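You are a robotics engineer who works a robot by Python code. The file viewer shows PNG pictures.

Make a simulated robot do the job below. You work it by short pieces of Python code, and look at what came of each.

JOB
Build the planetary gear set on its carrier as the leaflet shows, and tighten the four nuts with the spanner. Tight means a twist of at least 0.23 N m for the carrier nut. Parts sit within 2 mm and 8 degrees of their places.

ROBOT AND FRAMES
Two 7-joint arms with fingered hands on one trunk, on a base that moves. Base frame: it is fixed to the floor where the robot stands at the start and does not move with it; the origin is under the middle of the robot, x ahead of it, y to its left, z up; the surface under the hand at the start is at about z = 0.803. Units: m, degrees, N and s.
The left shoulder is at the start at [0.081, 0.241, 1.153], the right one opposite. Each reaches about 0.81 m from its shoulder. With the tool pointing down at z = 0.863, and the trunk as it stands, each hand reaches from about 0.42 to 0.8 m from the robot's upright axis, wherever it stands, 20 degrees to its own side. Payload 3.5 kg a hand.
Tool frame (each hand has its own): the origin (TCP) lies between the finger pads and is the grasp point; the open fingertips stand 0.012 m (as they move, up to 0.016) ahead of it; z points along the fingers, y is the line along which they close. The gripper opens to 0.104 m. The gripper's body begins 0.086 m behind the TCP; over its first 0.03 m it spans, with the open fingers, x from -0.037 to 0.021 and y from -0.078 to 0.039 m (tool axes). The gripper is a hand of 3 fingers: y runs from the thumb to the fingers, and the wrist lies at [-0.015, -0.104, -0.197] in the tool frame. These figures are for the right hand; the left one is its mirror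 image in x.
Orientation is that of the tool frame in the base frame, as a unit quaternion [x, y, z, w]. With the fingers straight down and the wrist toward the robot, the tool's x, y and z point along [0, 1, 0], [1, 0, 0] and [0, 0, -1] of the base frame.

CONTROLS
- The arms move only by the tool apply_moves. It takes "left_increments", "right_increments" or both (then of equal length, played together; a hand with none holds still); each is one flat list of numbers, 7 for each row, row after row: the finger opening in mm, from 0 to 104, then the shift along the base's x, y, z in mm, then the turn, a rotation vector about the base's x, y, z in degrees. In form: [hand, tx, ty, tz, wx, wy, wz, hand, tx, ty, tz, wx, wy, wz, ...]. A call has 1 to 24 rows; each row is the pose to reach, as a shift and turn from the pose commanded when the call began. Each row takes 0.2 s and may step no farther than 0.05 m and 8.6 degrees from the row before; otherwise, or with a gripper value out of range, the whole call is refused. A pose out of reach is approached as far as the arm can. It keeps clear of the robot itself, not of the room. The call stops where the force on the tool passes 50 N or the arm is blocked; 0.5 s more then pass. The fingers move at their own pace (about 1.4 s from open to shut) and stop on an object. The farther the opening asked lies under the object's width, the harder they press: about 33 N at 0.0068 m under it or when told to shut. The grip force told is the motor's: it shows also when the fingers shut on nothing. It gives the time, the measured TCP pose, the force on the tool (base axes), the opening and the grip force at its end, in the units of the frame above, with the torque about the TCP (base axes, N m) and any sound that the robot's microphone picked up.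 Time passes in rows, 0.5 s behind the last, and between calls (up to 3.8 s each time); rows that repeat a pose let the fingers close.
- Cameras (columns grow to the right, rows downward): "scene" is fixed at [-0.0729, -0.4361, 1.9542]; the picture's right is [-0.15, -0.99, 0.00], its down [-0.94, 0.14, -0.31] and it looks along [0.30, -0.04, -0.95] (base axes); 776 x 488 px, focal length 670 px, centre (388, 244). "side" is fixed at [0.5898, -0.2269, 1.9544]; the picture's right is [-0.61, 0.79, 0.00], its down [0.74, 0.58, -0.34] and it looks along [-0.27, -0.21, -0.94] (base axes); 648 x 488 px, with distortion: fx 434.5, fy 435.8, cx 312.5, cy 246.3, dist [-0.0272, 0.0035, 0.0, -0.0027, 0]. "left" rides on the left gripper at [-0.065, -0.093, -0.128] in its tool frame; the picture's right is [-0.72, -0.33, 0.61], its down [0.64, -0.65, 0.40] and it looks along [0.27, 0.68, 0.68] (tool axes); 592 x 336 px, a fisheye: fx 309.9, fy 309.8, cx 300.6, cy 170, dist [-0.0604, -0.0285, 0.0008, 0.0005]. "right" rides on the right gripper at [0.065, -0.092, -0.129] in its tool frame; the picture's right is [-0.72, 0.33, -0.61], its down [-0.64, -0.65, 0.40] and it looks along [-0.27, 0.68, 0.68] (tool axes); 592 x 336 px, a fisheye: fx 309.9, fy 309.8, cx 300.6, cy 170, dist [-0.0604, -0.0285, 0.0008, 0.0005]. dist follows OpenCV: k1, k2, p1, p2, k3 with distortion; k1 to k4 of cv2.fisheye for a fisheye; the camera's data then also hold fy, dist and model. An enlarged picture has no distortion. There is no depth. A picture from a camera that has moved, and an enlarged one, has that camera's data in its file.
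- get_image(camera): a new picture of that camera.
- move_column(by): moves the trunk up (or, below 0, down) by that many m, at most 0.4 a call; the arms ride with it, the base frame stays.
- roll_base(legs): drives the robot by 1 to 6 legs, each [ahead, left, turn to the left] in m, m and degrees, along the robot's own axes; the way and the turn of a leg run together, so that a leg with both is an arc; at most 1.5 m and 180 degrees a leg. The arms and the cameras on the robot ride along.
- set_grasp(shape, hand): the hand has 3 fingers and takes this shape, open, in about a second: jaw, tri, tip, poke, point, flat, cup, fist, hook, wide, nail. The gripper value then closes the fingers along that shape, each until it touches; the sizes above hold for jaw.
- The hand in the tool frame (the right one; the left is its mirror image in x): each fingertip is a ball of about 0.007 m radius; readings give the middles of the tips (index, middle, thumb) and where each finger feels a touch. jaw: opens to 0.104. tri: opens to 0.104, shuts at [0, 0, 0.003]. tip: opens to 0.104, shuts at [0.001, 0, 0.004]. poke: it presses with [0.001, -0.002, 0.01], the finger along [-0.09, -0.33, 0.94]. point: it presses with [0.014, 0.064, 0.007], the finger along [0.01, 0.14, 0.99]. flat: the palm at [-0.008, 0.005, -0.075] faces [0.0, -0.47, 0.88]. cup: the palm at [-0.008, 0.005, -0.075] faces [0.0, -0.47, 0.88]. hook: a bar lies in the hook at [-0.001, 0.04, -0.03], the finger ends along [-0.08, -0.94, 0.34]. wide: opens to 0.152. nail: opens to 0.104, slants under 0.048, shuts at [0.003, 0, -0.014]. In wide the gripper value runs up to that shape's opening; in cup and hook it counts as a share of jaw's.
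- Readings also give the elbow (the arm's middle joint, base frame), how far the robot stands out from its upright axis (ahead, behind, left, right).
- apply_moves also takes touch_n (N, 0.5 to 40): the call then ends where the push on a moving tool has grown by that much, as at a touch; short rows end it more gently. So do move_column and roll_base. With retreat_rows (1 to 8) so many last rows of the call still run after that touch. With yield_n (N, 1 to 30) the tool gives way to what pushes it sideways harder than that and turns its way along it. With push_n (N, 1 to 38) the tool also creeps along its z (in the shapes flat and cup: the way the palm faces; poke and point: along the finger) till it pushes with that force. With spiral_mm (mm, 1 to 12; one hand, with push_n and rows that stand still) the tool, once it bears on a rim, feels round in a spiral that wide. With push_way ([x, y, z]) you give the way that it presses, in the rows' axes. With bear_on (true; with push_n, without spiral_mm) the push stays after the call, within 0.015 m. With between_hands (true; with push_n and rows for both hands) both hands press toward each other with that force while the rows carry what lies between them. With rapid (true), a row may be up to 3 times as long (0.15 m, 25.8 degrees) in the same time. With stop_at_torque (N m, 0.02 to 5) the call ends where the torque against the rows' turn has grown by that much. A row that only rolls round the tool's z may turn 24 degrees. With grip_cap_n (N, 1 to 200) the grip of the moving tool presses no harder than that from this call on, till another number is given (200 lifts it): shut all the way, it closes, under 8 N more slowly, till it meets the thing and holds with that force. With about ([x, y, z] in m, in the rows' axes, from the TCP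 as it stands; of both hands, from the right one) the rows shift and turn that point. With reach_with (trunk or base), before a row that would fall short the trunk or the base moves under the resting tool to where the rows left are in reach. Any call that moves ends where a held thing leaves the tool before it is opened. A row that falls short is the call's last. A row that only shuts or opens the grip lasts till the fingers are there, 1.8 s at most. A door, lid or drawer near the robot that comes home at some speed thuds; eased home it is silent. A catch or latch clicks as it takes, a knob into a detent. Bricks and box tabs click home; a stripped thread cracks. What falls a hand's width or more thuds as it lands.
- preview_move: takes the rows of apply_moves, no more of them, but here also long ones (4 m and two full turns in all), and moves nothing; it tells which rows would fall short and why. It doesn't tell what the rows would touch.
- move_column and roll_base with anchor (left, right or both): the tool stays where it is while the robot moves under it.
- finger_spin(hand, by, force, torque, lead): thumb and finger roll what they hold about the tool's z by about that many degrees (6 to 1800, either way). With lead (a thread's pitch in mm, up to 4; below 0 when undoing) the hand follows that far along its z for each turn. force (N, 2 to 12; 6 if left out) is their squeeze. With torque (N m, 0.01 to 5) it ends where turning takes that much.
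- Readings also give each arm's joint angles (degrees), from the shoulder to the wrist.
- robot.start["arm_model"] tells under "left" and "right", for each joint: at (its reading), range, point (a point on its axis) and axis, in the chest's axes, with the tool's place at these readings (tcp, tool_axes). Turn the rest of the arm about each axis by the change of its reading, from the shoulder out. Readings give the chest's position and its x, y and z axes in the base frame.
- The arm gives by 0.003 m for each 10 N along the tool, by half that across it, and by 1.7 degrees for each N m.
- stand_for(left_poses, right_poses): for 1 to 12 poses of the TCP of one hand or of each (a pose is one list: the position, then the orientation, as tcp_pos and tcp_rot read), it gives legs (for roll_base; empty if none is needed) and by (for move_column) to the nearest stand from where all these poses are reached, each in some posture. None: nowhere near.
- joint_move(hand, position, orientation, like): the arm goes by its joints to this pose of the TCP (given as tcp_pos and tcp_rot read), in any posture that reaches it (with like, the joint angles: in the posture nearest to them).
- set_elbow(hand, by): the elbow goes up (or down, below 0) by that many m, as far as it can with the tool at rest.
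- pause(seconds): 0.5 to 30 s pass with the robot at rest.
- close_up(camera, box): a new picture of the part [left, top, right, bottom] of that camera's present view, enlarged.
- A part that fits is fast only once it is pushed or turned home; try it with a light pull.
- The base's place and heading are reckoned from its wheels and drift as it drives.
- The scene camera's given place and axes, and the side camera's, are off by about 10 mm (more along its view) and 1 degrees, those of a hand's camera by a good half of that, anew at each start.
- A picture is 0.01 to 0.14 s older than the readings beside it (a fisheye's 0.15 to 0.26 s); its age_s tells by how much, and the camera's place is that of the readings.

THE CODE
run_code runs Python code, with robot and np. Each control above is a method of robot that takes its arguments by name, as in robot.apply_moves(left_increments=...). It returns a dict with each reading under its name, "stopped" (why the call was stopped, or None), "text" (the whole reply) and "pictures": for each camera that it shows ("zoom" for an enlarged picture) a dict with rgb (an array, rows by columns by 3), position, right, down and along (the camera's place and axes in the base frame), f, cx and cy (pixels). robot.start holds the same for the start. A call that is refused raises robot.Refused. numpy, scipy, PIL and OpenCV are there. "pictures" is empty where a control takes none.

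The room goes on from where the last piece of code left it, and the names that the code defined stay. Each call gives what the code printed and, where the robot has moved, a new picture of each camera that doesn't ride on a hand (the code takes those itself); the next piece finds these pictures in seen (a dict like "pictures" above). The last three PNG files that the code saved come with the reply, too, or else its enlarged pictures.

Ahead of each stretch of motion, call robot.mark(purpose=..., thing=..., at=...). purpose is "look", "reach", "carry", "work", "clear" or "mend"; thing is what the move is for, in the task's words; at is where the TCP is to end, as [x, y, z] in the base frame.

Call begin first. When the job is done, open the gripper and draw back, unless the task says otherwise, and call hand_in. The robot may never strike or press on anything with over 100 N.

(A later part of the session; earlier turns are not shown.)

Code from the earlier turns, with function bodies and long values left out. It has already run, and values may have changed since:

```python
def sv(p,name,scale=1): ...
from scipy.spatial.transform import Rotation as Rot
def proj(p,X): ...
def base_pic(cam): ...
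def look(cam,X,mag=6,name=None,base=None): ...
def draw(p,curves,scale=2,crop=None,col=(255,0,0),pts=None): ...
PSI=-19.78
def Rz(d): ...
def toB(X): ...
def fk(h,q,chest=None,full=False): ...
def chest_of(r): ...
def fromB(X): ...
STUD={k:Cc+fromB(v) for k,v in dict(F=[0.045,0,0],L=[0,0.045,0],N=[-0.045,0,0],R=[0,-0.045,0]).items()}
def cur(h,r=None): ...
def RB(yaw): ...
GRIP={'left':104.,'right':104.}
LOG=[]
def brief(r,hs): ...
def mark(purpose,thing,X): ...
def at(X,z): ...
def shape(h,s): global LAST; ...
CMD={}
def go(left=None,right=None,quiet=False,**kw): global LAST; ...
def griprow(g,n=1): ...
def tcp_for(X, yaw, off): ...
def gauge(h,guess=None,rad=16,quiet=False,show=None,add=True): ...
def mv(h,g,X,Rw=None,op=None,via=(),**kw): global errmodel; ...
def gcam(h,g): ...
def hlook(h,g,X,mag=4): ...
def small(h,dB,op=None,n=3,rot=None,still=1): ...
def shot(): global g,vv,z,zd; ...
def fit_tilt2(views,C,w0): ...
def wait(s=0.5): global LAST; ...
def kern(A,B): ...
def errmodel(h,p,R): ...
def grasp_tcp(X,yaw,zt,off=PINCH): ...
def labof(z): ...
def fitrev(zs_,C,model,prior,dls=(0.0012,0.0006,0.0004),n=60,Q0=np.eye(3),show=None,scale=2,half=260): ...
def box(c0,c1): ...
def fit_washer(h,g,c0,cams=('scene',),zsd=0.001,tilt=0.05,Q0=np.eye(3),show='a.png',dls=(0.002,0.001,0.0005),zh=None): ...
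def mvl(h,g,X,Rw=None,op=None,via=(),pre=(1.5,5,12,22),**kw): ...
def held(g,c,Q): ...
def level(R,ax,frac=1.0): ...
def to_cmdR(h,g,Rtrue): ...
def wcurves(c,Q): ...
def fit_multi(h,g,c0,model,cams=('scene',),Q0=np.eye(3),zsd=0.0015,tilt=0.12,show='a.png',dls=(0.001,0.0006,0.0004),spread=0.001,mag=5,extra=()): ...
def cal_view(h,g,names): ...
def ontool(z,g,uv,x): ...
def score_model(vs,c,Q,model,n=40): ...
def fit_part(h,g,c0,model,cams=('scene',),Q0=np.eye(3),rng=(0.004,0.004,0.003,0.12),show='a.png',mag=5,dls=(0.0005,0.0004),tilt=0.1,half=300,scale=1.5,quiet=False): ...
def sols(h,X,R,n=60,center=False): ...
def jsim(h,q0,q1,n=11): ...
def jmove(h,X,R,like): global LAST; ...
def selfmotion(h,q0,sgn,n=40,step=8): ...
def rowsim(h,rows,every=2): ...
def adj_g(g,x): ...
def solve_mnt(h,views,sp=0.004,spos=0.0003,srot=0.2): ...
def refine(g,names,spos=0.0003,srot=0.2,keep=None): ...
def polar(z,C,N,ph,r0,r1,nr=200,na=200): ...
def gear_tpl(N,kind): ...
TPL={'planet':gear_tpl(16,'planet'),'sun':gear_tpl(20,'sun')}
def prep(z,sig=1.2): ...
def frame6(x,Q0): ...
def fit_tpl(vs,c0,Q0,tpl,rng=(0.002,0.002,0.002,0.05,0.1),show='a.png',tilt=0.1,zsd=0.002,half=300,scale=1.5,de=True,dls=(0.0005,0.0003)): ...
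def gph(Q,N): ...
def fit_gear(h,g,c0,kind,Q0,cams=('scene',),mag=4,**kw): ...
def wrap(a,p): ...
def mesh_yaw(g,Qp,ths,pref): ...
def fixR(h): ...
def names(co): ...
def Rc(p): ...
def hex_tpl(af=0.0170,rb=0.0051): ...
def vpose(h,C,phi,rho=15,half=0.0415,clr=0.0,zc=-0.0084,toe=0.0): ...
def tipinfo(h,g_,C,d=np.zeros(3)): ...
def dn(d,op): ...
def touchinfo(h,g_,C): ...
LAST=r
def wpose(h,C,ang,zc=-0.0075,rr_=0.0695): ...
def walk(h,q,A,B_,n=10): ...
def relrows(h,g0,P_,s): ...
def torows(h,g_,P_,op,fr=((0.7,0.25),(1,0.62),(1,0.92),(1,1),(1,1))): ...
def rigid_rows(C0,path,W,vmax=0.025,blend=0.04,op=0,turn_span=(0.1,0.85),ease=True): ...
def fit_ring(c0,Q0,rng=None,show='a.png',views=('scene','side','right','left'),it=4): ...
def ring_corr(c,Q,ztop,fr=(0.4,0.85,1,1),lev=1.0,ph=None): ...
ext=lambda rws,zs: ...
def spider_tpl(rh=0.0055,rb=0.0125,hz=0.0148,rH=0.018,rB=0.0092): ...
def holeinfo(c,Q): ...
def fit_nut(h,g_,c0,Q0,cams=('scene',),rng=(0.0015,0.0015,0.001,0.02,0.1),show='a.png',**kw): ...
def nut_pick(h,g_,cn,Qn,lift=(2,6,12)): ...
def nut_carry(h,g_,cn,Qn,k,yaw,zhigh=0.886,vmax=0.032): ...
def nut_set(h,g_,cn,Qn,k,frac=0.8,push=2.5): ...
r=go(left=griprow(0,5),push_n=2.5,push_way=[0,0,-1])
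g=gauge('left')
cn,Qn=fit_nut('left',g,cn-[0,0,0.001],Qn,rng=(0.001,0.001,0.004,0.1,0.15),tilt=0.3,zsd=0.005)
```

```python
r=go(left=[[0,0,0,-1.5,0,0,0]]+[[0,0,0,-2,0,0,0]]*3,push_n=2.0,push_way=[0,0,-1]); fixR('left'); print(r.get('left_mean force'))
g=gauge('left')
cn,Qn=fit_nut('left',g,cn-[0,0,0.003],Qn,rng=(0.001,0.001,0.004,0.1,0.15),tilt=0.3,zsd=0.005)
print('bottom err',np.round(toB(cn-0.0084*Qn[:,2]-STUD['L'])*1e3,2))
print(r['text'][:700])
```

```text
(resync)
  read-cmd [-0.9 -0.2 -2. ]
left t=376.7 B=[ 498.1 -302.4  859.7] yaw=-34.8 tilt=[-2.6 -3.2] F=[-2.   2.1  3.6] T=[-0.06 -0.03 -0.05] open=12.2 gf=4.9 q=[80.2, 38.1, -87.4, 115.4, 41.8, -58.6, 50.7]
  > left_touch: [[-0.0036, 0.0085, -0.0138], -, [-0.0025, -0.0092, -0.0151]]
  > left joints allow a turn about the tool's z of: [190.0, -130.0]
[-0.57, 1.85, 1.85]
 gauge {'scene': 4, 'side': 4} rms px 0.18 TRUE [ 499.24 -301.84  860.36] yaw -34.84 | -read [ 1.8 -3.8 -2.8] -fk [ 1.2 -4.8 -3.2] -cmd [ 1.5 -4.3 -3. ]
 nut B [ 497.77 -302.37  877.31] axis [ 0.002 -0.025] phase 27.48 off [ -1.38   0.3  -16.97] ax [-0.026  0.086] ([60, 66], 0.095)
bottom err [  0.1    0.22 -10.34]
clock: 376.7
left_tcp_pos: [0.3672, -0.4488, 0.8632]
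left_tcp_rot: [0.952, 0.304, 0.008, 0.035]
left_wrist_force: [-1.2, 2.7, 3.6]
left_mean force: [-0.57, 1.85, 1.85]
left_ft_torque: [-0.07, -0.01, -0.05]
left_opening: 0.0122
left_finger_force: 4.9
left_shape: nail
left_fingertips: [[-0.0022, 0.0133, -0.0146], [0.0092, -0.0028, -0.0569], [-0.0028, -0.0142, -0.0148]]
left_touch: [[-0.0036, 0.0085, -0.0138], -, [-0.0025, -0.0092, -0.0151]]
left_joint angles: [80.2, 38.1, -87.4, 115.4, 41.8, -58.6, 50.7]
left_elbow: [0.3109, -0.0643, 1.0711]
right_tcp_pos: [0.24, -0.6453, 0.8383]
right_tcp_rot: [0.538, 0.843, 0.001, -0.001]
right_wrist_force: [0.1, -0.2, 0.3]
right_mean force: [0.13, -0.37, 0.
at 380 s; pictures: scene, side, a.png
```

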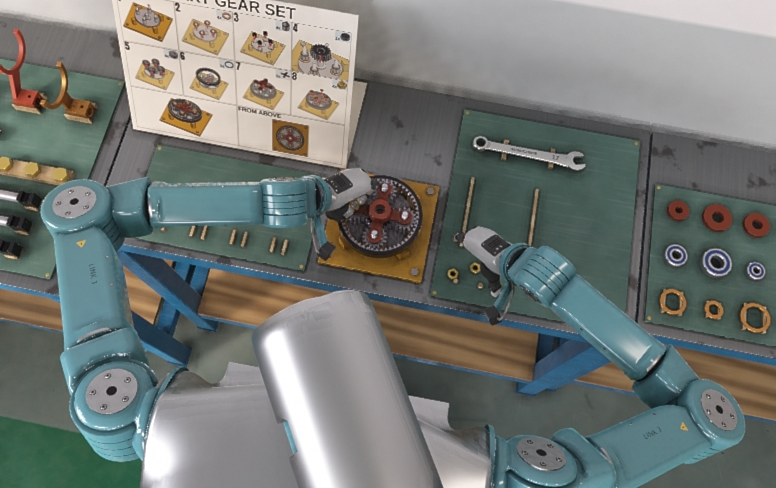

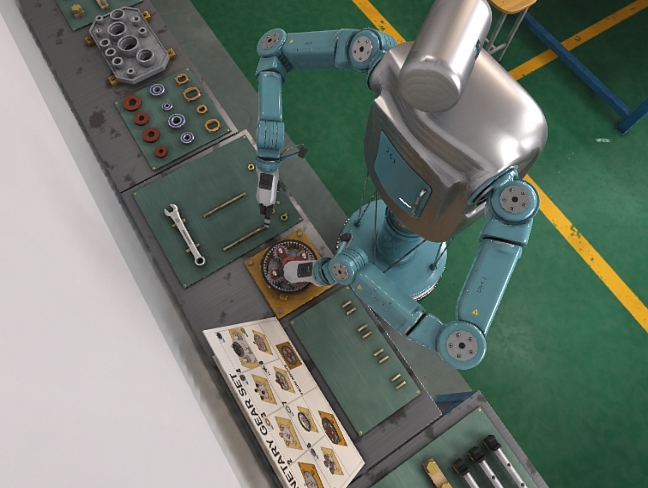

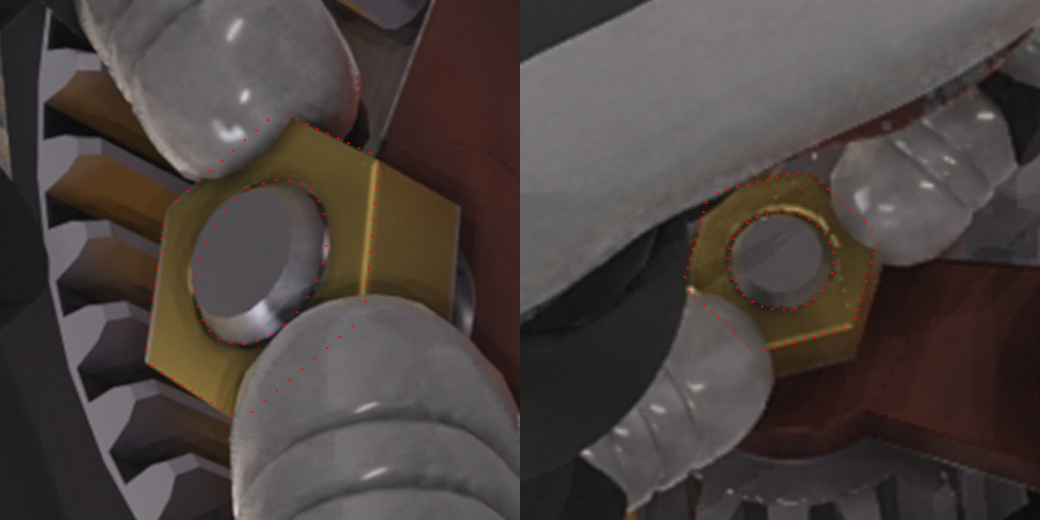

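```python
mark('work','nut',g['tcp'])
def spin(h,by,**kw):
    global LAST
    r=robot.finger_spin(hand=h,by=by,**kw); LAST=r; LOG.append({k:v_ for k,v_ in r.items() if k!='pictures'})
    GRIP[h]=r[h+'_opening']*1e3; pf,_=fk(h,r[h+'_joint angles'],chest_of(r)); CMD[h]=((cur(h)[0]+pf)/2,CMD[h][1]); brief(r,[h]); return r
r=spin('left',400,lead=0.6,force=6)
print(r['text'])
g=gauge('left')
cn,Qn=fit_nut('left',g,cn-[0,0,0.001],Qn,rng=(0.001,0.001,0.003,0.04,0.53),tilt=0.02,zsd=0.005)
print('bottom err',np.round(toB(cn-0.0084*Qn[:,2]-STUD['L'])*1e3,2))
```

```text
left t=410.7 B=[ 499.3 -302.7  858.6] yaw=-34.8 tilt=[-2.4 -3. ] F=[-0.5 -0.7  1.2] T=[-0.    0.01  0.02] open=19.5 gf=0.1 q=[80.1, 38.0, -87.4, 115.2, 41.7, -58.5, 50.7]
  > fingers rolled: 398.0
  > strokes: 15
clock: 410.7
left_tcp_pos: [0.3682, -0.4494, 0.8621]
left_tcp_rot: [0.952, 0.304, 0.008, 0.033]
left_wrist_force: [-0.7, -0.5, 1.2]
left_ft_torque: [0.0, 0.01, 0.02]
left_opening: 0.0195
left_finger_force: 0.1
left_shape: nail
left_fingertips: [[-0.0034, 0.0164, -0.0139], [0.0086, -0.0029, -0.0504], [-0.0032, -0.0173, -0.0154]]
left_joint angles: [80.1, 38.0, -87.4, 115.2, 41.7, -58.5, 50.7]
left_elbow: [0.3109, -0.0643, 1.0711]
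right_tcp_pos: [0.2405, -0.6453, 0.838]
right_tcp_rot: [0.539, 0.842, 0.001, -0.001]
right_wrist_force: [0.5, 0.5, -0.3]
right_ft_torque: [0.0, 0.02, 0.01]
right_opening: 0.0969
right_finger_force: 0.0
right_shape: nail
right_fingertips: [[-0.0003, 0.0591, 0.0014], [-0.0084, -0.0038, -0.0477], [0.0002, -0.06, 0.0018]]
right_joint angles: [49.1, 56.9, -56.4, 125.6, 52.1, -59.8, 18.5]
right_elbow: [-0.0718, -0.8668, 1.0234]
trunk travel left (down, up): [-0.252, 0.502]
robot x, y, heading: [-0.124, -0.3384, -18.8]
stands out: [0.545, 0.24, 0.464, 0.552]
chest position: [-0.0615, -0.362, 1.1584]
chest axes: [[0.9332, -0.3175, -0.1685], [0.3221, 0.9467, 0.0], [0.1595, -0.0543, 0.9857]]
fingers rolled: 398.0
strokes: 15
 gauge {'scene': 4, 'side': 4} rms px 0.19 TRUE [ 499.69 -302.34  859.23] yaw -34.88 | -read [ 1.1 -4.1 -2.9] -fk [ 0.7 -4.7 -3.3] -cmd [ 0.9 -4.4 -3.1]
 nut B [ 497.35 -302.34  877.86] axis [-0.006 -0.011] phase -26.77 off [ -1.45  -0.63 -18.7 ] ax [-0.018  0.071] ([75, 67], 0.097)
bottom err [-0.26  0.13 -9.8 ]
at 414 s; pictures: scene, side, a.png
```

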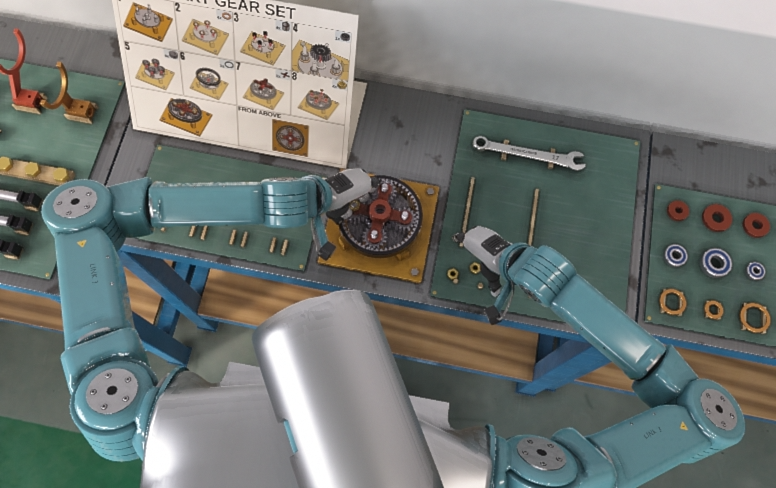

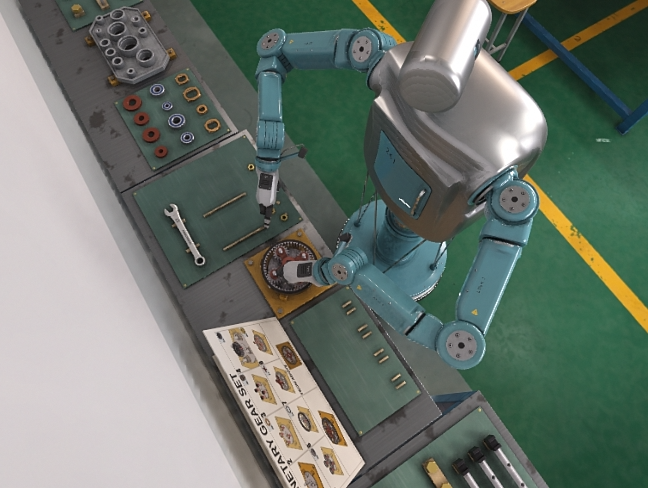

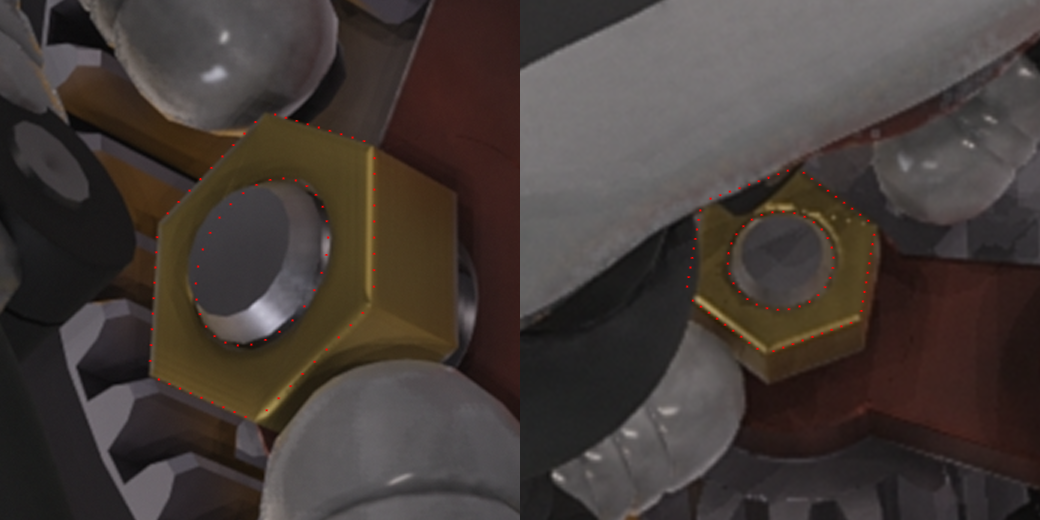

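```python
NP={'left':np.array([-0.0024,-0.0006,0]),'right':np.array([0.0024,-0.0006,0])}
CMD['left']=(CMD['left'][0],g['Rt'])
def nut_rows(h,g_,k,seq):
    """seq of (opening,yaw,tcp z): the pinch centre stays on the stud's axis"""
    p0,R0__=CMD[h]; e0=errmodel(h,p0,R0__); rows=[]
    for op,yaw,z_ in seq:
        Rt_=RB(yaw); X_=at(tcp_for(STUD[k],Rt_,NP[h]),z_); d=X_-g_['tcp']; Q=Rt_@g_['Rt'].T
        de=errmodel(h,p0+d,Q@R0__)-e0
        rows.append([op,*((d-de)*1e3),*np.degrees(Rot.from_matrix(Q).as_rotvec())])
    return np.array(rows)
def ramp(a,b,n): 
    f_=np.array({2:[0.6,1],3:[0.3,0.75,1],4:[0.24,0.5,0.76,1],5:[0.14,0.38,0.63,0.87,1]}[n]); return a+(b-a)*f_
seq=[(24,y_,0.8617) for y_ in ramp(-35,33,4)]+[(24,33,0.8617)]
rl=nut_rows('left',g,'L',seq); print(np.round(rl,1))
r=go(left=rl,rapid=True)
g=gauge('left')
cn,Qn=fit_nut('left',g,cn,Qn,rng=(0.001,0.001,0.002,0.04,0.2),tilt=0.02,zsd=0.005)
print(np.round(np.array(r['left_fingertips'])*1e3,1).tolist())
```

```text
[[24.   0.2  2.2  2.5  3.1  2.5 16.2]
 [24.  -0.2  2.8  2.5  2.8  3.  33.9]
 [24.  -0.9  3.2  2.6  2.3  3.4 51.5]
 [24.  -1.5  3.4  2.6  1.8  3.8 67.9]
 [24.  -1.5  3.4  2.6  1.8  3.8 67.9]]
  read-cmd [-1.   0.1  1.2]
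left t=417.2 B=[ 495.7 -299.9  862.5] yaw=32.7 tilt=[-0.2  0.2] F=[-0.3 -0.5  0.1] T=[0.   0.05 0.  ] open=23.3 gf=0.1 q=[77.5, 15.7, -83.5, 105.6, 35.1, -111.7, 111.0]
  > left joints allow a turn about the tool's z of: [260.0, -70.0]
 gauge {'scene': 3, 'side': 4} rms px 0.23 TRUE [ 495.72 -300.46  861.56] yaw 32.77 | -read [ 0.5 -5.3 -4.5] -fk [ 0.1 -5.6 -3.5] -cmd [-0.4 -5.2 -3.4]
 nut B [ 497.09 -303.18  878.07] axis [ 0.007 -0.01 ] phase -26.77 off [ -3.07  -0.37 -16.5 ] ax [-0.015 -0.002] ([74, 9], 0.044)
[[-1.9, 19.5, -14.5], [8.6, -4.5, -47.2], [-2.2, -19.6, -15.0]]
at 420 s; pictures: scene, side, a.png
```

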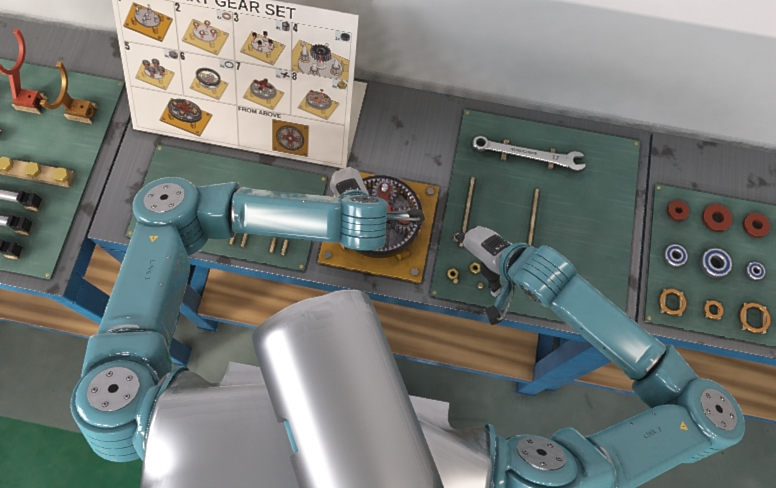

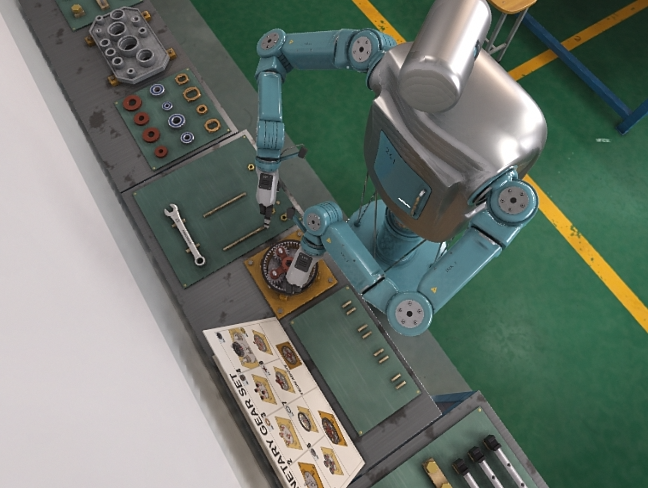

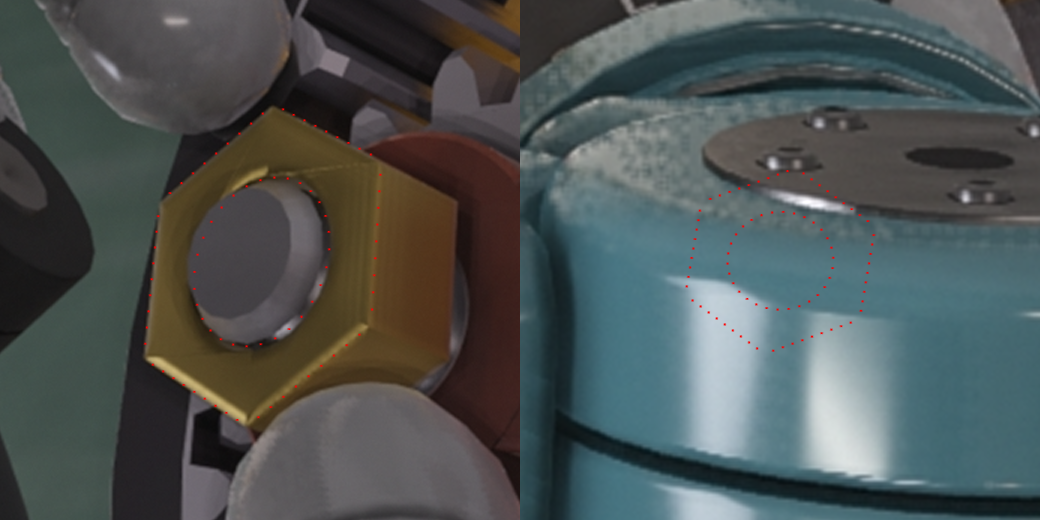

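```python
def stick(h,g_,c,Q,show=None):
    """how far the stud's tip stands above the nut's top, from one hand picture"""
    z=hlook(h,g_,c,6); c,Q,q=fit_tpl([z],np.array(c),Q,TPL['nut'],rng=(0.001,0.001,0.0005,0.01,0.1),show=None,tilt=0.005,zsd=0.0007)
    gx,gy=prep(z,1.2); best=[]
    a=np.linspace(0,2*np.pi,60,endpoint=False); E=np.c_[np.cos(a),np.sin(a),0*a]; Tn=np.c_[-np.sin(a),np.cos(a),0*a]
    for dz in np.arange(-0.002,0.008,0.0001):
        for r_ in(0.0038,0.0039,0.004,0.0041,0.0042):
            X_=c+E*r_+[0,0,dz]; uv=proj(z,X_); t=proj(z,X_+1e-4*Tn)-uv; t/=np.linalg.norm(t,axis=1)[:,None]; i=np.round(uv).astype(int)
            best.append((np.mean(np.minimum(np.linalg.norm(-gx[i[:,1],i[:,0]]*t[:,1:]+gy[i[:,1],i[:,0]]*t[:,:1],axis=1),4)),dz,r_))
    s,dz,r_=max(best)
    if show: sv(draw(z,[TPL['nut'][0]@Q.T+c,c+E*r_+[0,0,dz]],1.5,(c,260)),show)
    print(f' stud tip over nut {dz*1e3:.1f} mm (r {r_*1e3:.1f}, score {s:.1f}); gap under nut {879.3-dz*1e3-8.4-865.0:.1f}; phase {gph(Q,6):.1f}; off',np.round(held(g_,c,Q)[0]*1e3,1),q); return dz,c,Q
dz0,cn,Qn=stick('left',g,cn,Qn,'b.png')
seq=[(0,33,0.8617)]*3+[(0,y_,z_) for y_,z_ in zip(ramp(33,-47,4),ramp(0.8617,0.8600,4))]
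r=go(left=nut_rows('left',g,'L',seq),rapid=True,grip_cap_n=6)
g=gauge('left')
cn,Qn=fit_nut('left',g,cn,Rz(-80)@Qn,rng=(0.001,0.001,0.002,0.04,0.5),tilt=0.02,zsd=0.005,show=None)
dz1,cn,Qn=stick('left',g,cn,Qn,'a.png')
```

```text
stud tip over nut 1.9 mm (r 3.9, score 4.0); gap under nut 4.0; phase -26.8; off [ -2.9  -0.2 -16.3] ([73], 0.029)
  read-cmd [-0.5 -0.8  1.5]
left t=426.5 B=[ 500.2 -301.7  861.2] yaw=-47.0 tilt=[-0.2 -0.1] F=[-1.4 -1.4 -0.1] T=[ 0.03 -0.03  0.01] open=12.2 gf=6.2 q=[88.7, 37.7, -94.5, 109.9, 58.1, -49.7, 33.8]
  > left_touch: [[-0.0041, 0.0083, -0.0124], -, [-0.002, -0.0105, -0.0134]]
  > left joints allow a turn about the tool's z of: [180.0, -150.0]
 gauge {'scene': 4, 'side': 4} rms px 0.2 TRUE [ 500.6  -300.42  860.68] yaw -46.95 | -read [ 1.3 -3.  -3.9] -fk [ 1.3 -4.4 -3.3] -cmd [ 0.8 -3.8 -2.4]
 nut B [ 497.42 -302.2   877.26] axis [-0.015 -0.051] phase 22.6 off [ -3.54  -0.81 -16.59] ax [-0.047  0.031] ([55, 51], 0.137)
 stud tip over nut 2.1 mm (r 3.9, score 3.4); gap under nut 3.8; phase 21.4; off [ -2.8  -0.4 -15.7] ([58], 0.07)
at 432 s; pictures: scene, side, b.png, a.png
```

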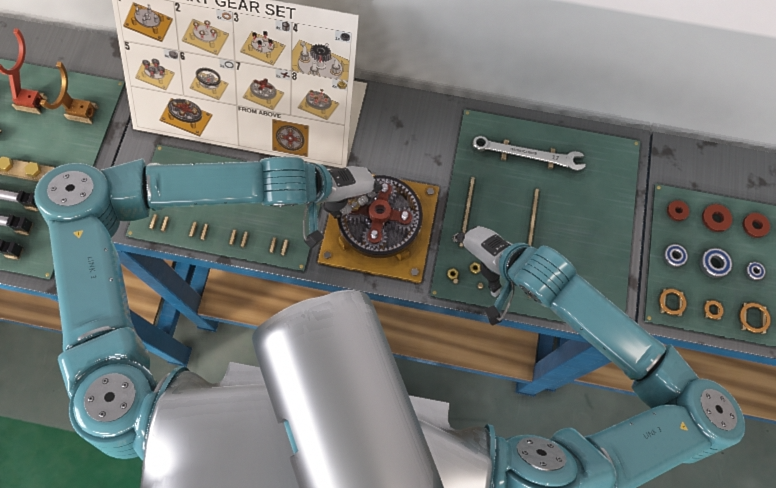

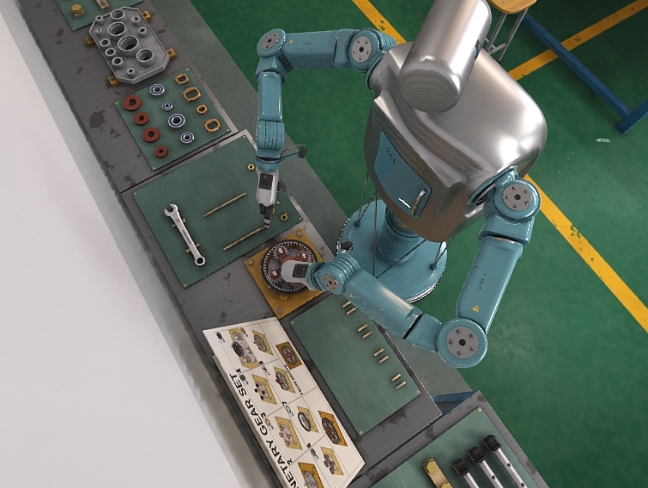

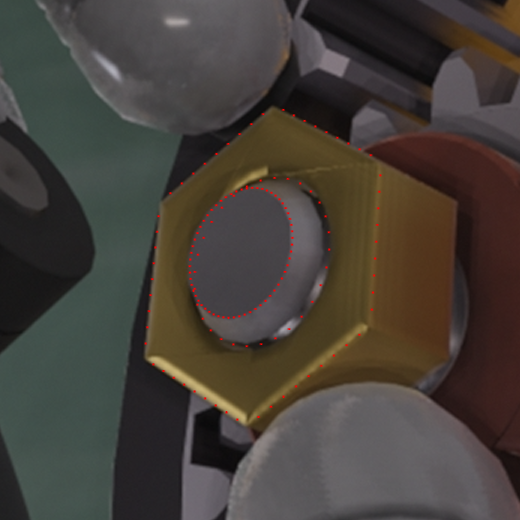

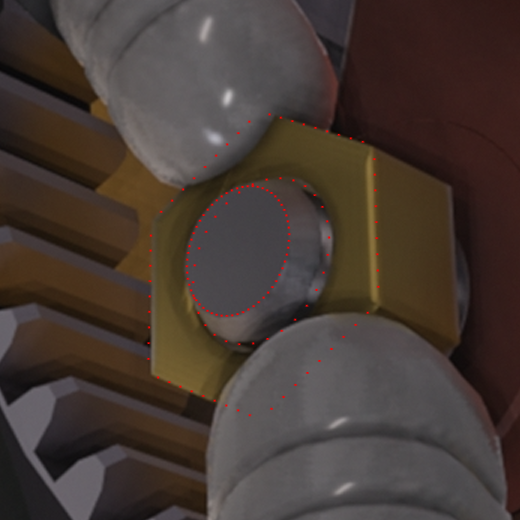

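```python
def point_R(h,yaw):
    R_=RB(yaw); return level(R_,-np.array([(-0.01 if h=='left' else 0.01),0.14,0.99])/np.linalg.norm([0.01,0.14,0.99]))
RP=point_R('left',-45); print(toB(RP@np.array([-0.01,0.14,0.99])))
TIPP=np.array([-0.014,0.063,0.0])
X1=tcp_for(at(STUD['L']+fromB([-0.014,0.014,0]),0.895),RP,TIPP); print(toB(X1))
mark('clear','nut',X1)
GRIP['left']=27.
rl=mv('left',g,X1,to_cmdR('left',g,RP),27,via=[(at(g['tcp'],0.89),None,27,0.012)],vmax=0.035)
rl=np.vstack([griprow(27,2),rl]); print(np.round(rl,0))
r=go(left=rl,grip_cap_n=200)
r=shape('left','point')
g=gauge('left')
sv(base_pic('left'),'a.png',2)
c2,Q2=fit_gear(None,None,cn,'nut',Qn,cams=('scene','side'),rng=(0.001,0.001,0.001,0.03,0.3),half=120,tilt=0.03,show='b.png')
```

```text
[ 0.     -0.     -0.9999]
[ 0.4494 -0.2344  0.904 ]
[[ 27.   0.   0.   0.   0.   0.   0.]
 [ 27.   0.   0.   0.   0.   0.   0.]
 [ 27.  -0.   0.  15.   0.   0.   0.]
 [ 27.  -6.  18.  32.   2.   1.   0.]
 [ 27. -16.  48.  38.   5.   2.   1.]
 [ 27. -23.  68.  41.   7.   2.   2.]
 [ 27. -26.  78.  43.   8.   3.   2.]
 [ 27. -26.  80.  43.   8.   3.   2.]]
  read-cmd [0.2 0.1 0.8]
left t=435.7 B=[ 449.8 -234.9  903.7] yaw=-45.0 tilt=[6.3 5.3] F=[ 0.1 -0.1 -0.4] T=[ 0.   -0.04 -0.03] open=27.2 gf=0.0 q=[95.3, 48.9, -92.6, 122.7, 69.0, -61.7, 32.2]
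  > left joints allow a turn about the tool's z of: [190.0, -140.0]
left t=437.7 B=[ 449.8 -234.9  903.7] yaw=-45.0 tilt=[6.1 5.4] F=[-0.8 -0.1 -0.5] T=[-0.01  0.04  0.  ] open=0.0 gf=0.0 q=[95.3, 48.8, -92.6, 122.6, 69.1, -61.7, 32.2]
[[-0.0141, 0.0632, -0.0007], [0.009, -0.008, -0.0507], [-0.0181, 0.0329, -0.0266]]
 gauge {'scene': 3, 'side': 4} rms px 0.22 TRUE [ 449.7  -233.55  903.07] yaw -45.02 | -read [ 1.4 -3.1 -4. ] -fk [ 1.4 -4.4 -3.3] -cmd [ 1.6 -3.  -3.2]
 nut B [ 497.46 -302.42  877.17] axis [-0.037  0.002] phase 20.83 ([78, 79], 0.101)
at 441 s; pictures: scene, side, a.png, b.png
```

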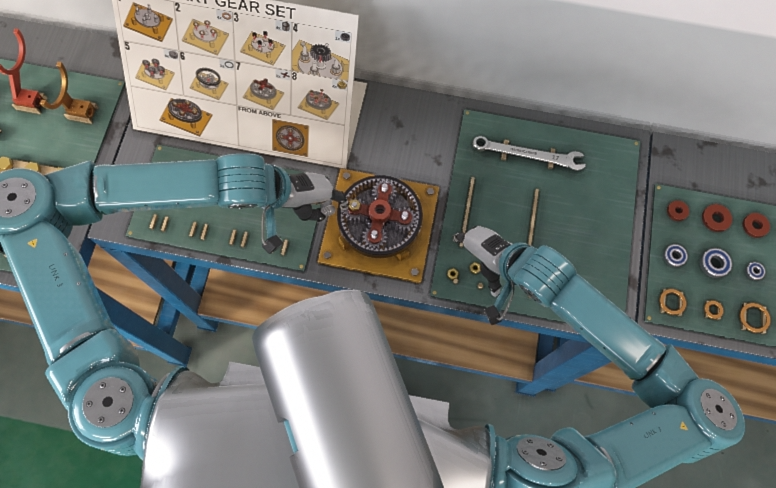

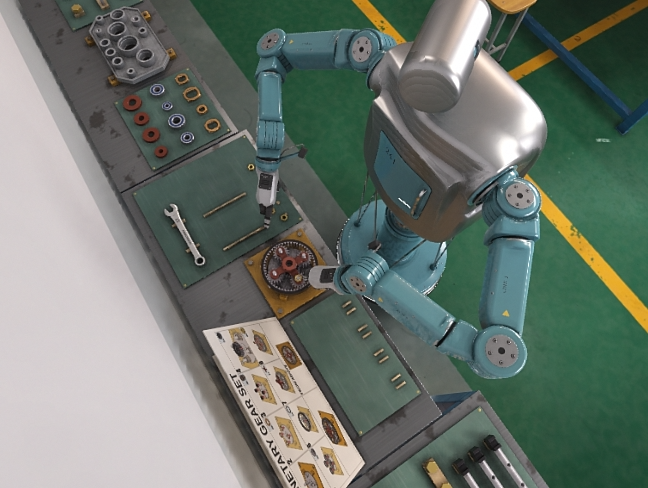

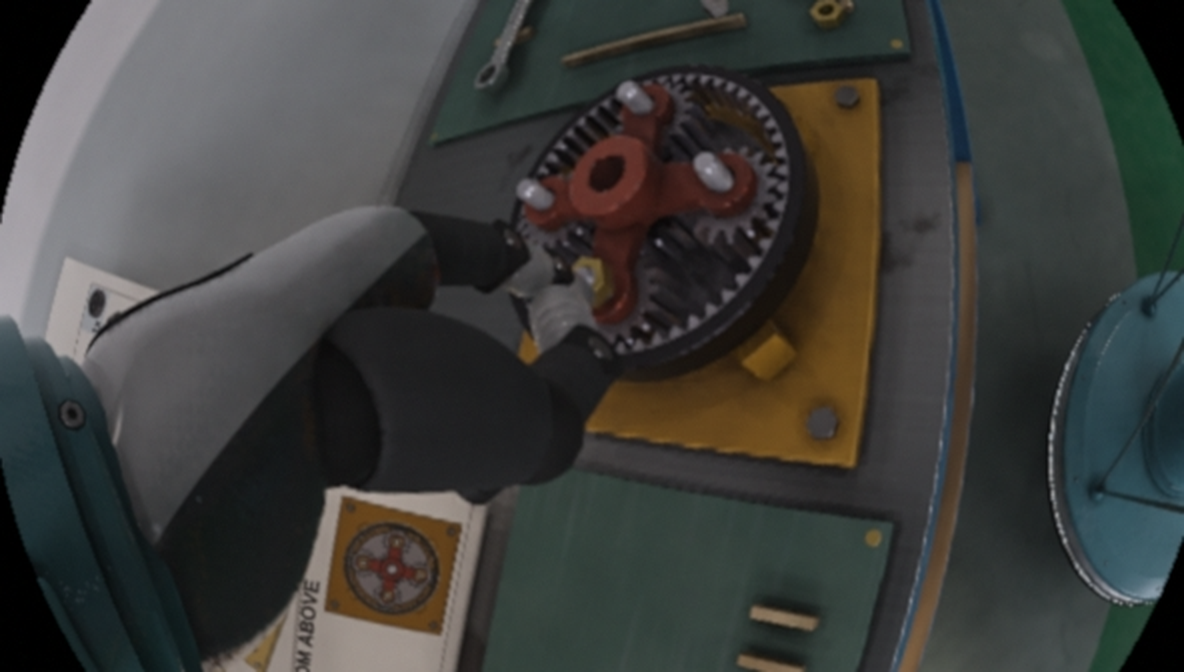

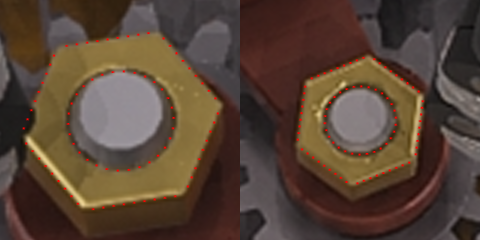

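```python
TIPP=np.array([-0.0141,0.0632,-0.0007])
def tiprows(h,g_,pts,Rt_=None):
    """rows that take the stretched index's ball through the world points"""
    p0,R0__=CMD[h]; e0=errmodel(h,p0,R0__); Rt_=g_['Rt'] if Rt_ is None else Rt_; Q=Rt_@g_['Rt'].T; w=np.degrees(Rot.from_matrix(Q).as_rotvec()); rows=[]
    for P_ in pts:
        d=tcp_for(P_,Rt_,TIPP)-g_['tcp']; de=errmodel(h,p0+d,Q@R0__)-e0; rows.append([GRIP[h],*((d-de)*1e3),*w])
    return np.array(rows)
def polar_pt(k,r_,a,z_): return at(STUD[k]+fromB([r_*np.cos(np.radians(a)),r_*np.sin(np.radians(a)),0]),z_)
GRIP['left']=0.
A=135.
pts=[polar_pt('L',0.021,A,0.886),polar_pt('L',0.021,A,0.877),polar_pt('L',0.019,A-5,0.8742),polar_pt('L',0.0145,A-25,0.874)]+[polar_pt('L',0.012,A-25-36*i,0.874) for i in range(1,12)]
mark('work','nut',tcp_for(pts[-1],g['Rt'],TIPP))
rl=tiprows('left',g,pts); print(np.round(rl[:,1:4],1).tolist())
r=go(left=rl)
A=A-25-36*11
g=gauge('left'); tp=g['tcp']+g['Rt']@np.array(r['left_fingertips'][0]); e=toB(tp-STUD['L'])*1e3; print('tip r',np.hypot(e[0],e[1]),'ang',np.degrees(np.arctan2(e[1],e[0])),'cmd ang',A%360,'z',tp[2])
c2,Q2=fit_gear(None,None,c2-[0,0,0.0007],'nut',Q2,cams=('scene','side'),rng=(0.0007,0.0007,0.0015,0.03,0.53),half=160,tilt=0.03,show='b.png')
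sv(hlook('left',g,c2,4),'a.png',1.3)
```

```text
[[-1.0, 0.7, -8.7], [-1.0, 0.7, -17.6], [1.4, -0.5, -20.4], [8.0, -3.8, -20.6], [15.1, -8.6, -20.6], [19.5, -14.6, -20.6], [19.6, -22.0, -20.6], [15.3, -28.1, -20.6], [8.2, -30.4, -20.6], [1.0, -28.2, -20.7], [-3.4, -22.2, -20.7], [-3.5, -14.7, -20.7], [0.9, -8.7, -20.6], [8.0, -6.3, -20.6], [15.1, -8.6, -20.6]]
  read-cmd [-3.6  1.3 -0.3]
left t=445.3 B=[ 462.9 -236.5  882. ] yaw=-45.2 tilt=[6.3 5.7] F=[-2.   2.6  0. ] T=[ 0.06  0.01 -0.08] open=95.9 gf=0.1 q=[93.2, 46.6, -93.8, 118.1, 67.7, -59.5, 30.2]
  > left_touch: [[-0.0161, 0.0626, -0.0004], -, -]
  > left joints allow a turn about the tool's z of: [190.0, -140.0]
 gauge {'scene': 3, 'side': 3} rms px 0.43 TRUE [ 465.79 -235.78  880.17] yaw -45.1 | -read [ 4.2 -3.6 -5.2] -fk [ 2.9 -3.6 -4.6] -cmd [ 0.5 -2.3 -5.5]
tip r 19.727672188605695 ang 90.3392379634311 cmd ang 74.0 z 0.8713964761052787
 nut B [ 497.53 -302.5   876.  ] axis [-0.019  0.02 ] phase 1.68 ([72, 41], 0.12)
at 450 s; pictures: scene, side, b.png, a.png
```

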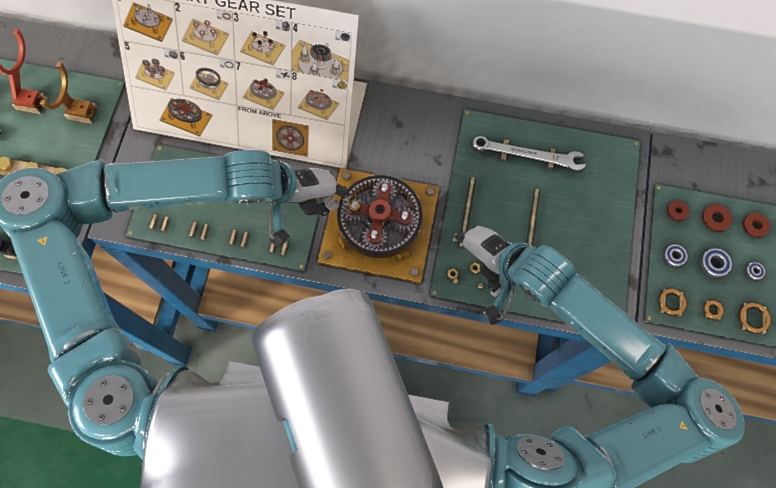

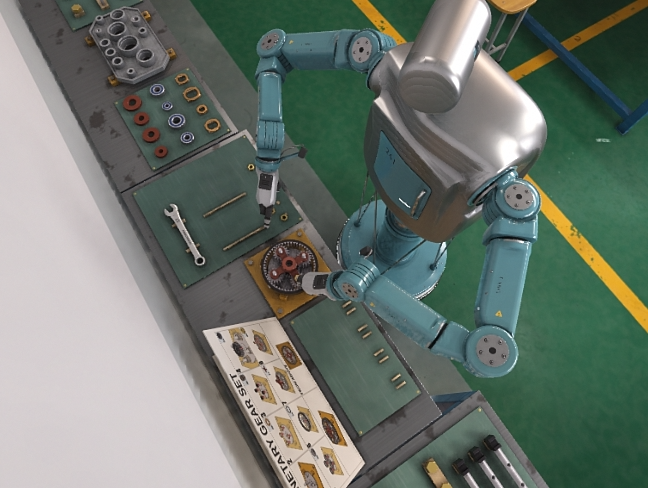

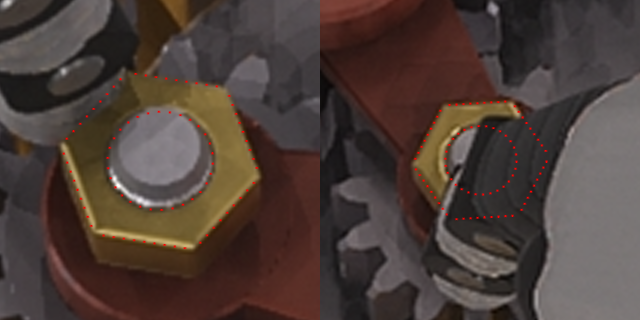

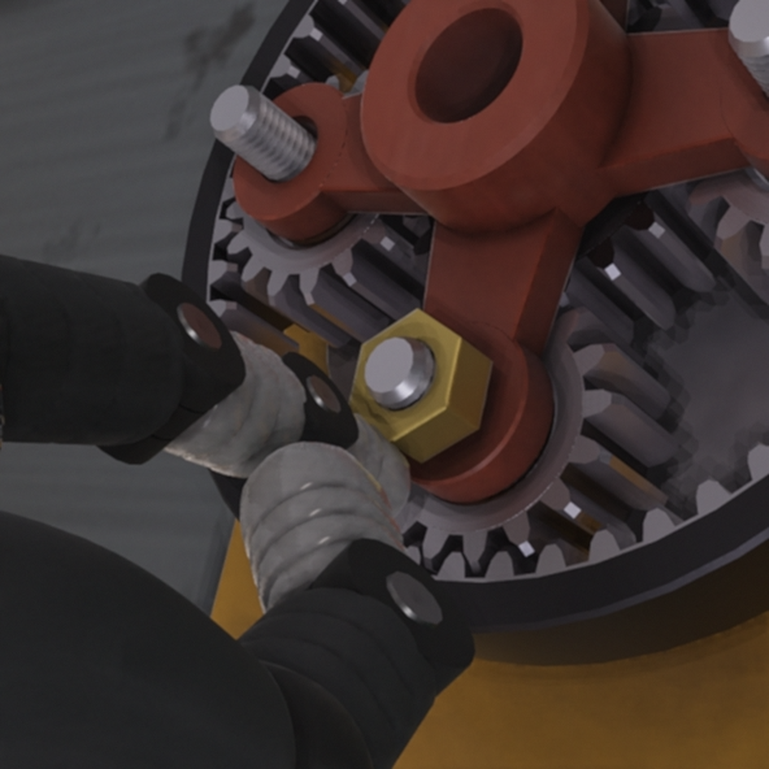

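```python
gv=dict(g); gv['tcp']=tcp_for(pts[-1],g['Rt'],TIPP)
pts=[polar_pt('L',0.012,A-36*i,0.8738) for i in range(1,24)]; A=A-36*23
r=go(left=tiprows('left',gv,pts))
gv['tcp']=tcp_for(pts[-1],gv['Rt'],TIPP)
g=gauge('left'); tp=g['tcp']+g['Rt']@np.array(r['left_fingertips'][0]); e=toB(tp-STUD['L'])*1e3; print('tip r',np.hypot(e[0],e[1]),'ang',np.degrees(np.arctan2(e[1],e[0])),'cmd ang',A%360,'z',tp[2])
c2,Q2=fit_gear(None,None,at(c2,0.8742),'nut',Q2,cams=('scene','side'),rng=(0.0007,0.0007,0.0017,0.03,0.53),half=160,tilt=0.03,show='b.png')
sv(hlook('left',g,c2,4),'a.png',1.3)
```

```text
read-cmd [-0.6 -0.6  1.2]
left t=457.6 B=[ 472.7 -256.6  883.2] yaw=-44.9 tilt=[6.  5.5] F=[ 1.3 -0.1  0.8] T=[-0.02  0.   -0.02] open=0.0 gf=0.1 q=[93.7, 42.5, -94.0, 115.3, 67.2, -59.7, 32.0]
  > left joints allow a turn about the tool's z of: [180.0, -150.0]
 gauge {'scene': 3, 'side': 4} rms px 0.23 TRUE [ 474.01 -256.49  882.58] yaw -44.96 | -read [ 2.6 -4.1 -4.1] -fk [ 1.  -4.6 -3.2] -cmd [ 2.  -4.7 -2.9]
tip r 16.337407984002052 ang -34.531417944668156 cmd ang 326.0 z 0.8739040249127995
 nut B [ 498.3  -302.41  872.36] axis [-0.036  0.058] phase 24.81 ([50, 10], 0.097)
at 463 s; pictures: scene, side, b.png, a.png
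```

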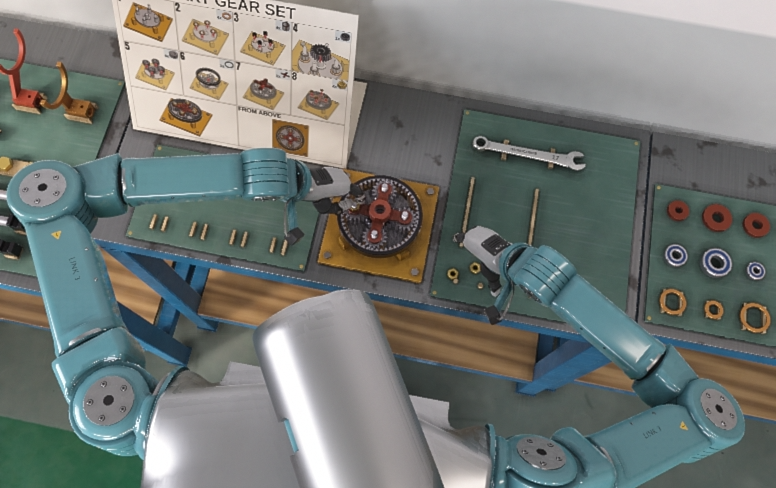

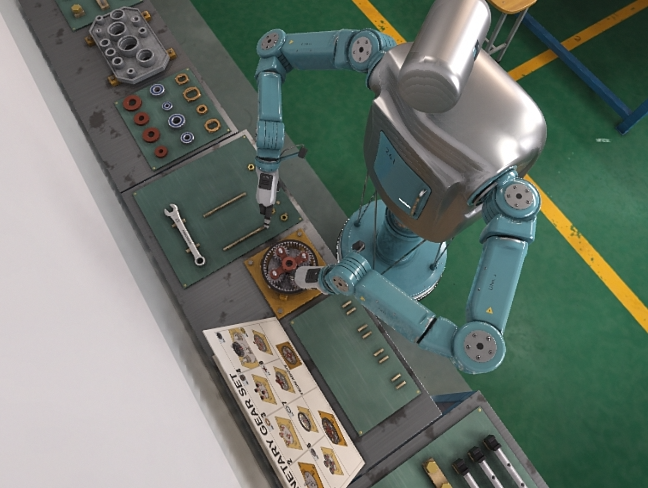

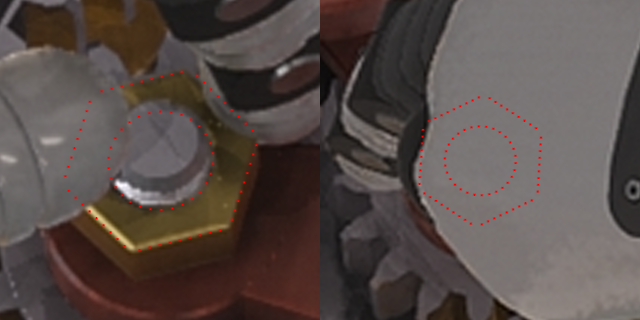

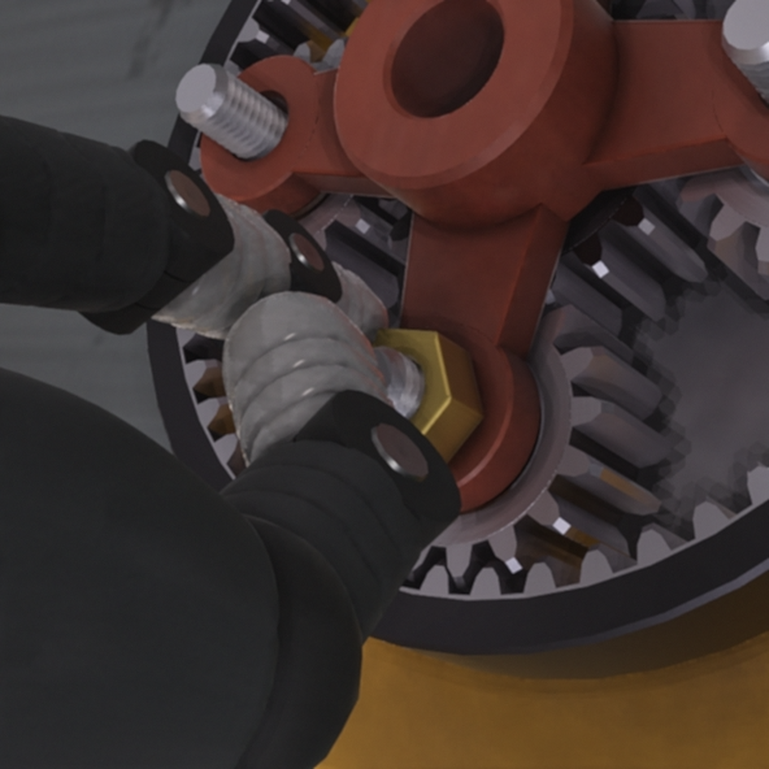

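```python
print(r['left_fingertips'])
AXN={k:STUD[k].copy() for k in STUD}
def nut_z(k,vs,zr=(0.8725,0.879),show='a.png'):
    """height and phase of a nut that stands on stud k"""
    G_=[prep(z,1.2) for z in vs]; P_,T_=TPL['nut']; P_=P_[:54]; T_=T_[:54]; res=[]
    a=np.linspace(0,2*np.pi,40,endpoint=False); E=np.c_[np.cos(a),np.sin(a),0*a]; Tn=np.c_[-np.sin(a),np.cos(a),0*a]
    def sc(z,gx,gy,X_,T2,sh):
        uv=proj(z,X_); t=proj(z,X_+1e-4*T2)-uv; t/=np.linalg.norm(t,axis=1)[:,None]; uv=uv+sh; H,W=gx.shape[:2]; i=np.clip(np.round(uv).astype(int),0,[W-1,H-1]); A_=gx[i[:,1],i[:,0]]; B_=gy[i[:,1],i[:,0]]
        return np.mean(np.minimum(np.maximum(np.linalg.norm(-A_*t[:,1:]+B_*t[:,:1],axis=1)-np.linalg.norm(A_*t[:,:1]+B_*t[:,1:],axis=1),0),6))
    SH=[]
    for z,(gx,gy) in zip(vs,G_):   # tie each picture to the stud's tip
        kpx=z['f']/np.linalg.norm(np.array(z['position'])-STUD[k]); m=int((0.0012 if z['cam'] in('left','right') else 0.0004)*kpx)+1
        b=max((sc(z,gx,gy,STUD[k]+E*0.0039,Tn,np.array([i,j])),i,j) for i in np.arange(-m,m+0.1,0.5) for j in np.arange(-m,m+0.1,0.5)); SH.append(np.array(b[1:]) if b[0]>1.5 else np.zeros(2))
    for ph in np.arange(-30,30,1.0):
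        Q=Rz(PSI+ph)
        for z_ in np.arange(*zr,0.0002):
            res.append((sum(sc(z,gx,gy,at(STUD[k],z_)+P_@Q.T,T_@Q.T,sh) for z,(gx,gy),sh in zip(vs,G_,SH)),z_,ph))
    s,z_,ph=max(res); Q=Rz(PSI+ph)
    if show:
        ims=[]
        for z,sh in zip(vs,SH):
            z2=dict(z); z2['cx']+=sh[0]; z2['cy']+=sh[1]; kpx=z['f']/np.linalg.norm(np.array(z['position'])-STUD[k]); scl=13000/kpx
            ims.append(draw(z2,[at(STUD[k],z_)+P_@Q.T,STUD[k]+E*0.0039],scl,(at(STUD[k],z_),210)))
        sv(np.hstack(ims),show)
    print(f' nut {k}: top {z_*1e3:.1f} gap {z_*1e3-873.4:.1f} phase {ph:.0f} score {s:.1f}',[s_.tolist() for s_ in SH]); return z_,ph
nut_z('L',[look('scene',STUD['L']),hlook('left',g,STUD['L'],6)])
```

```text
[[-0.0128, 0.0658, -0.0008], [0.0096, -0.0072, -0.058], [-0.019, 0.0309, -0.0269]]
 nut L: top 873.5 gap 0.1 phase 25 score 6.7 [[0.0, -0.5], [0.0, 0.0]]
at 466 s; pictures: a.png
```

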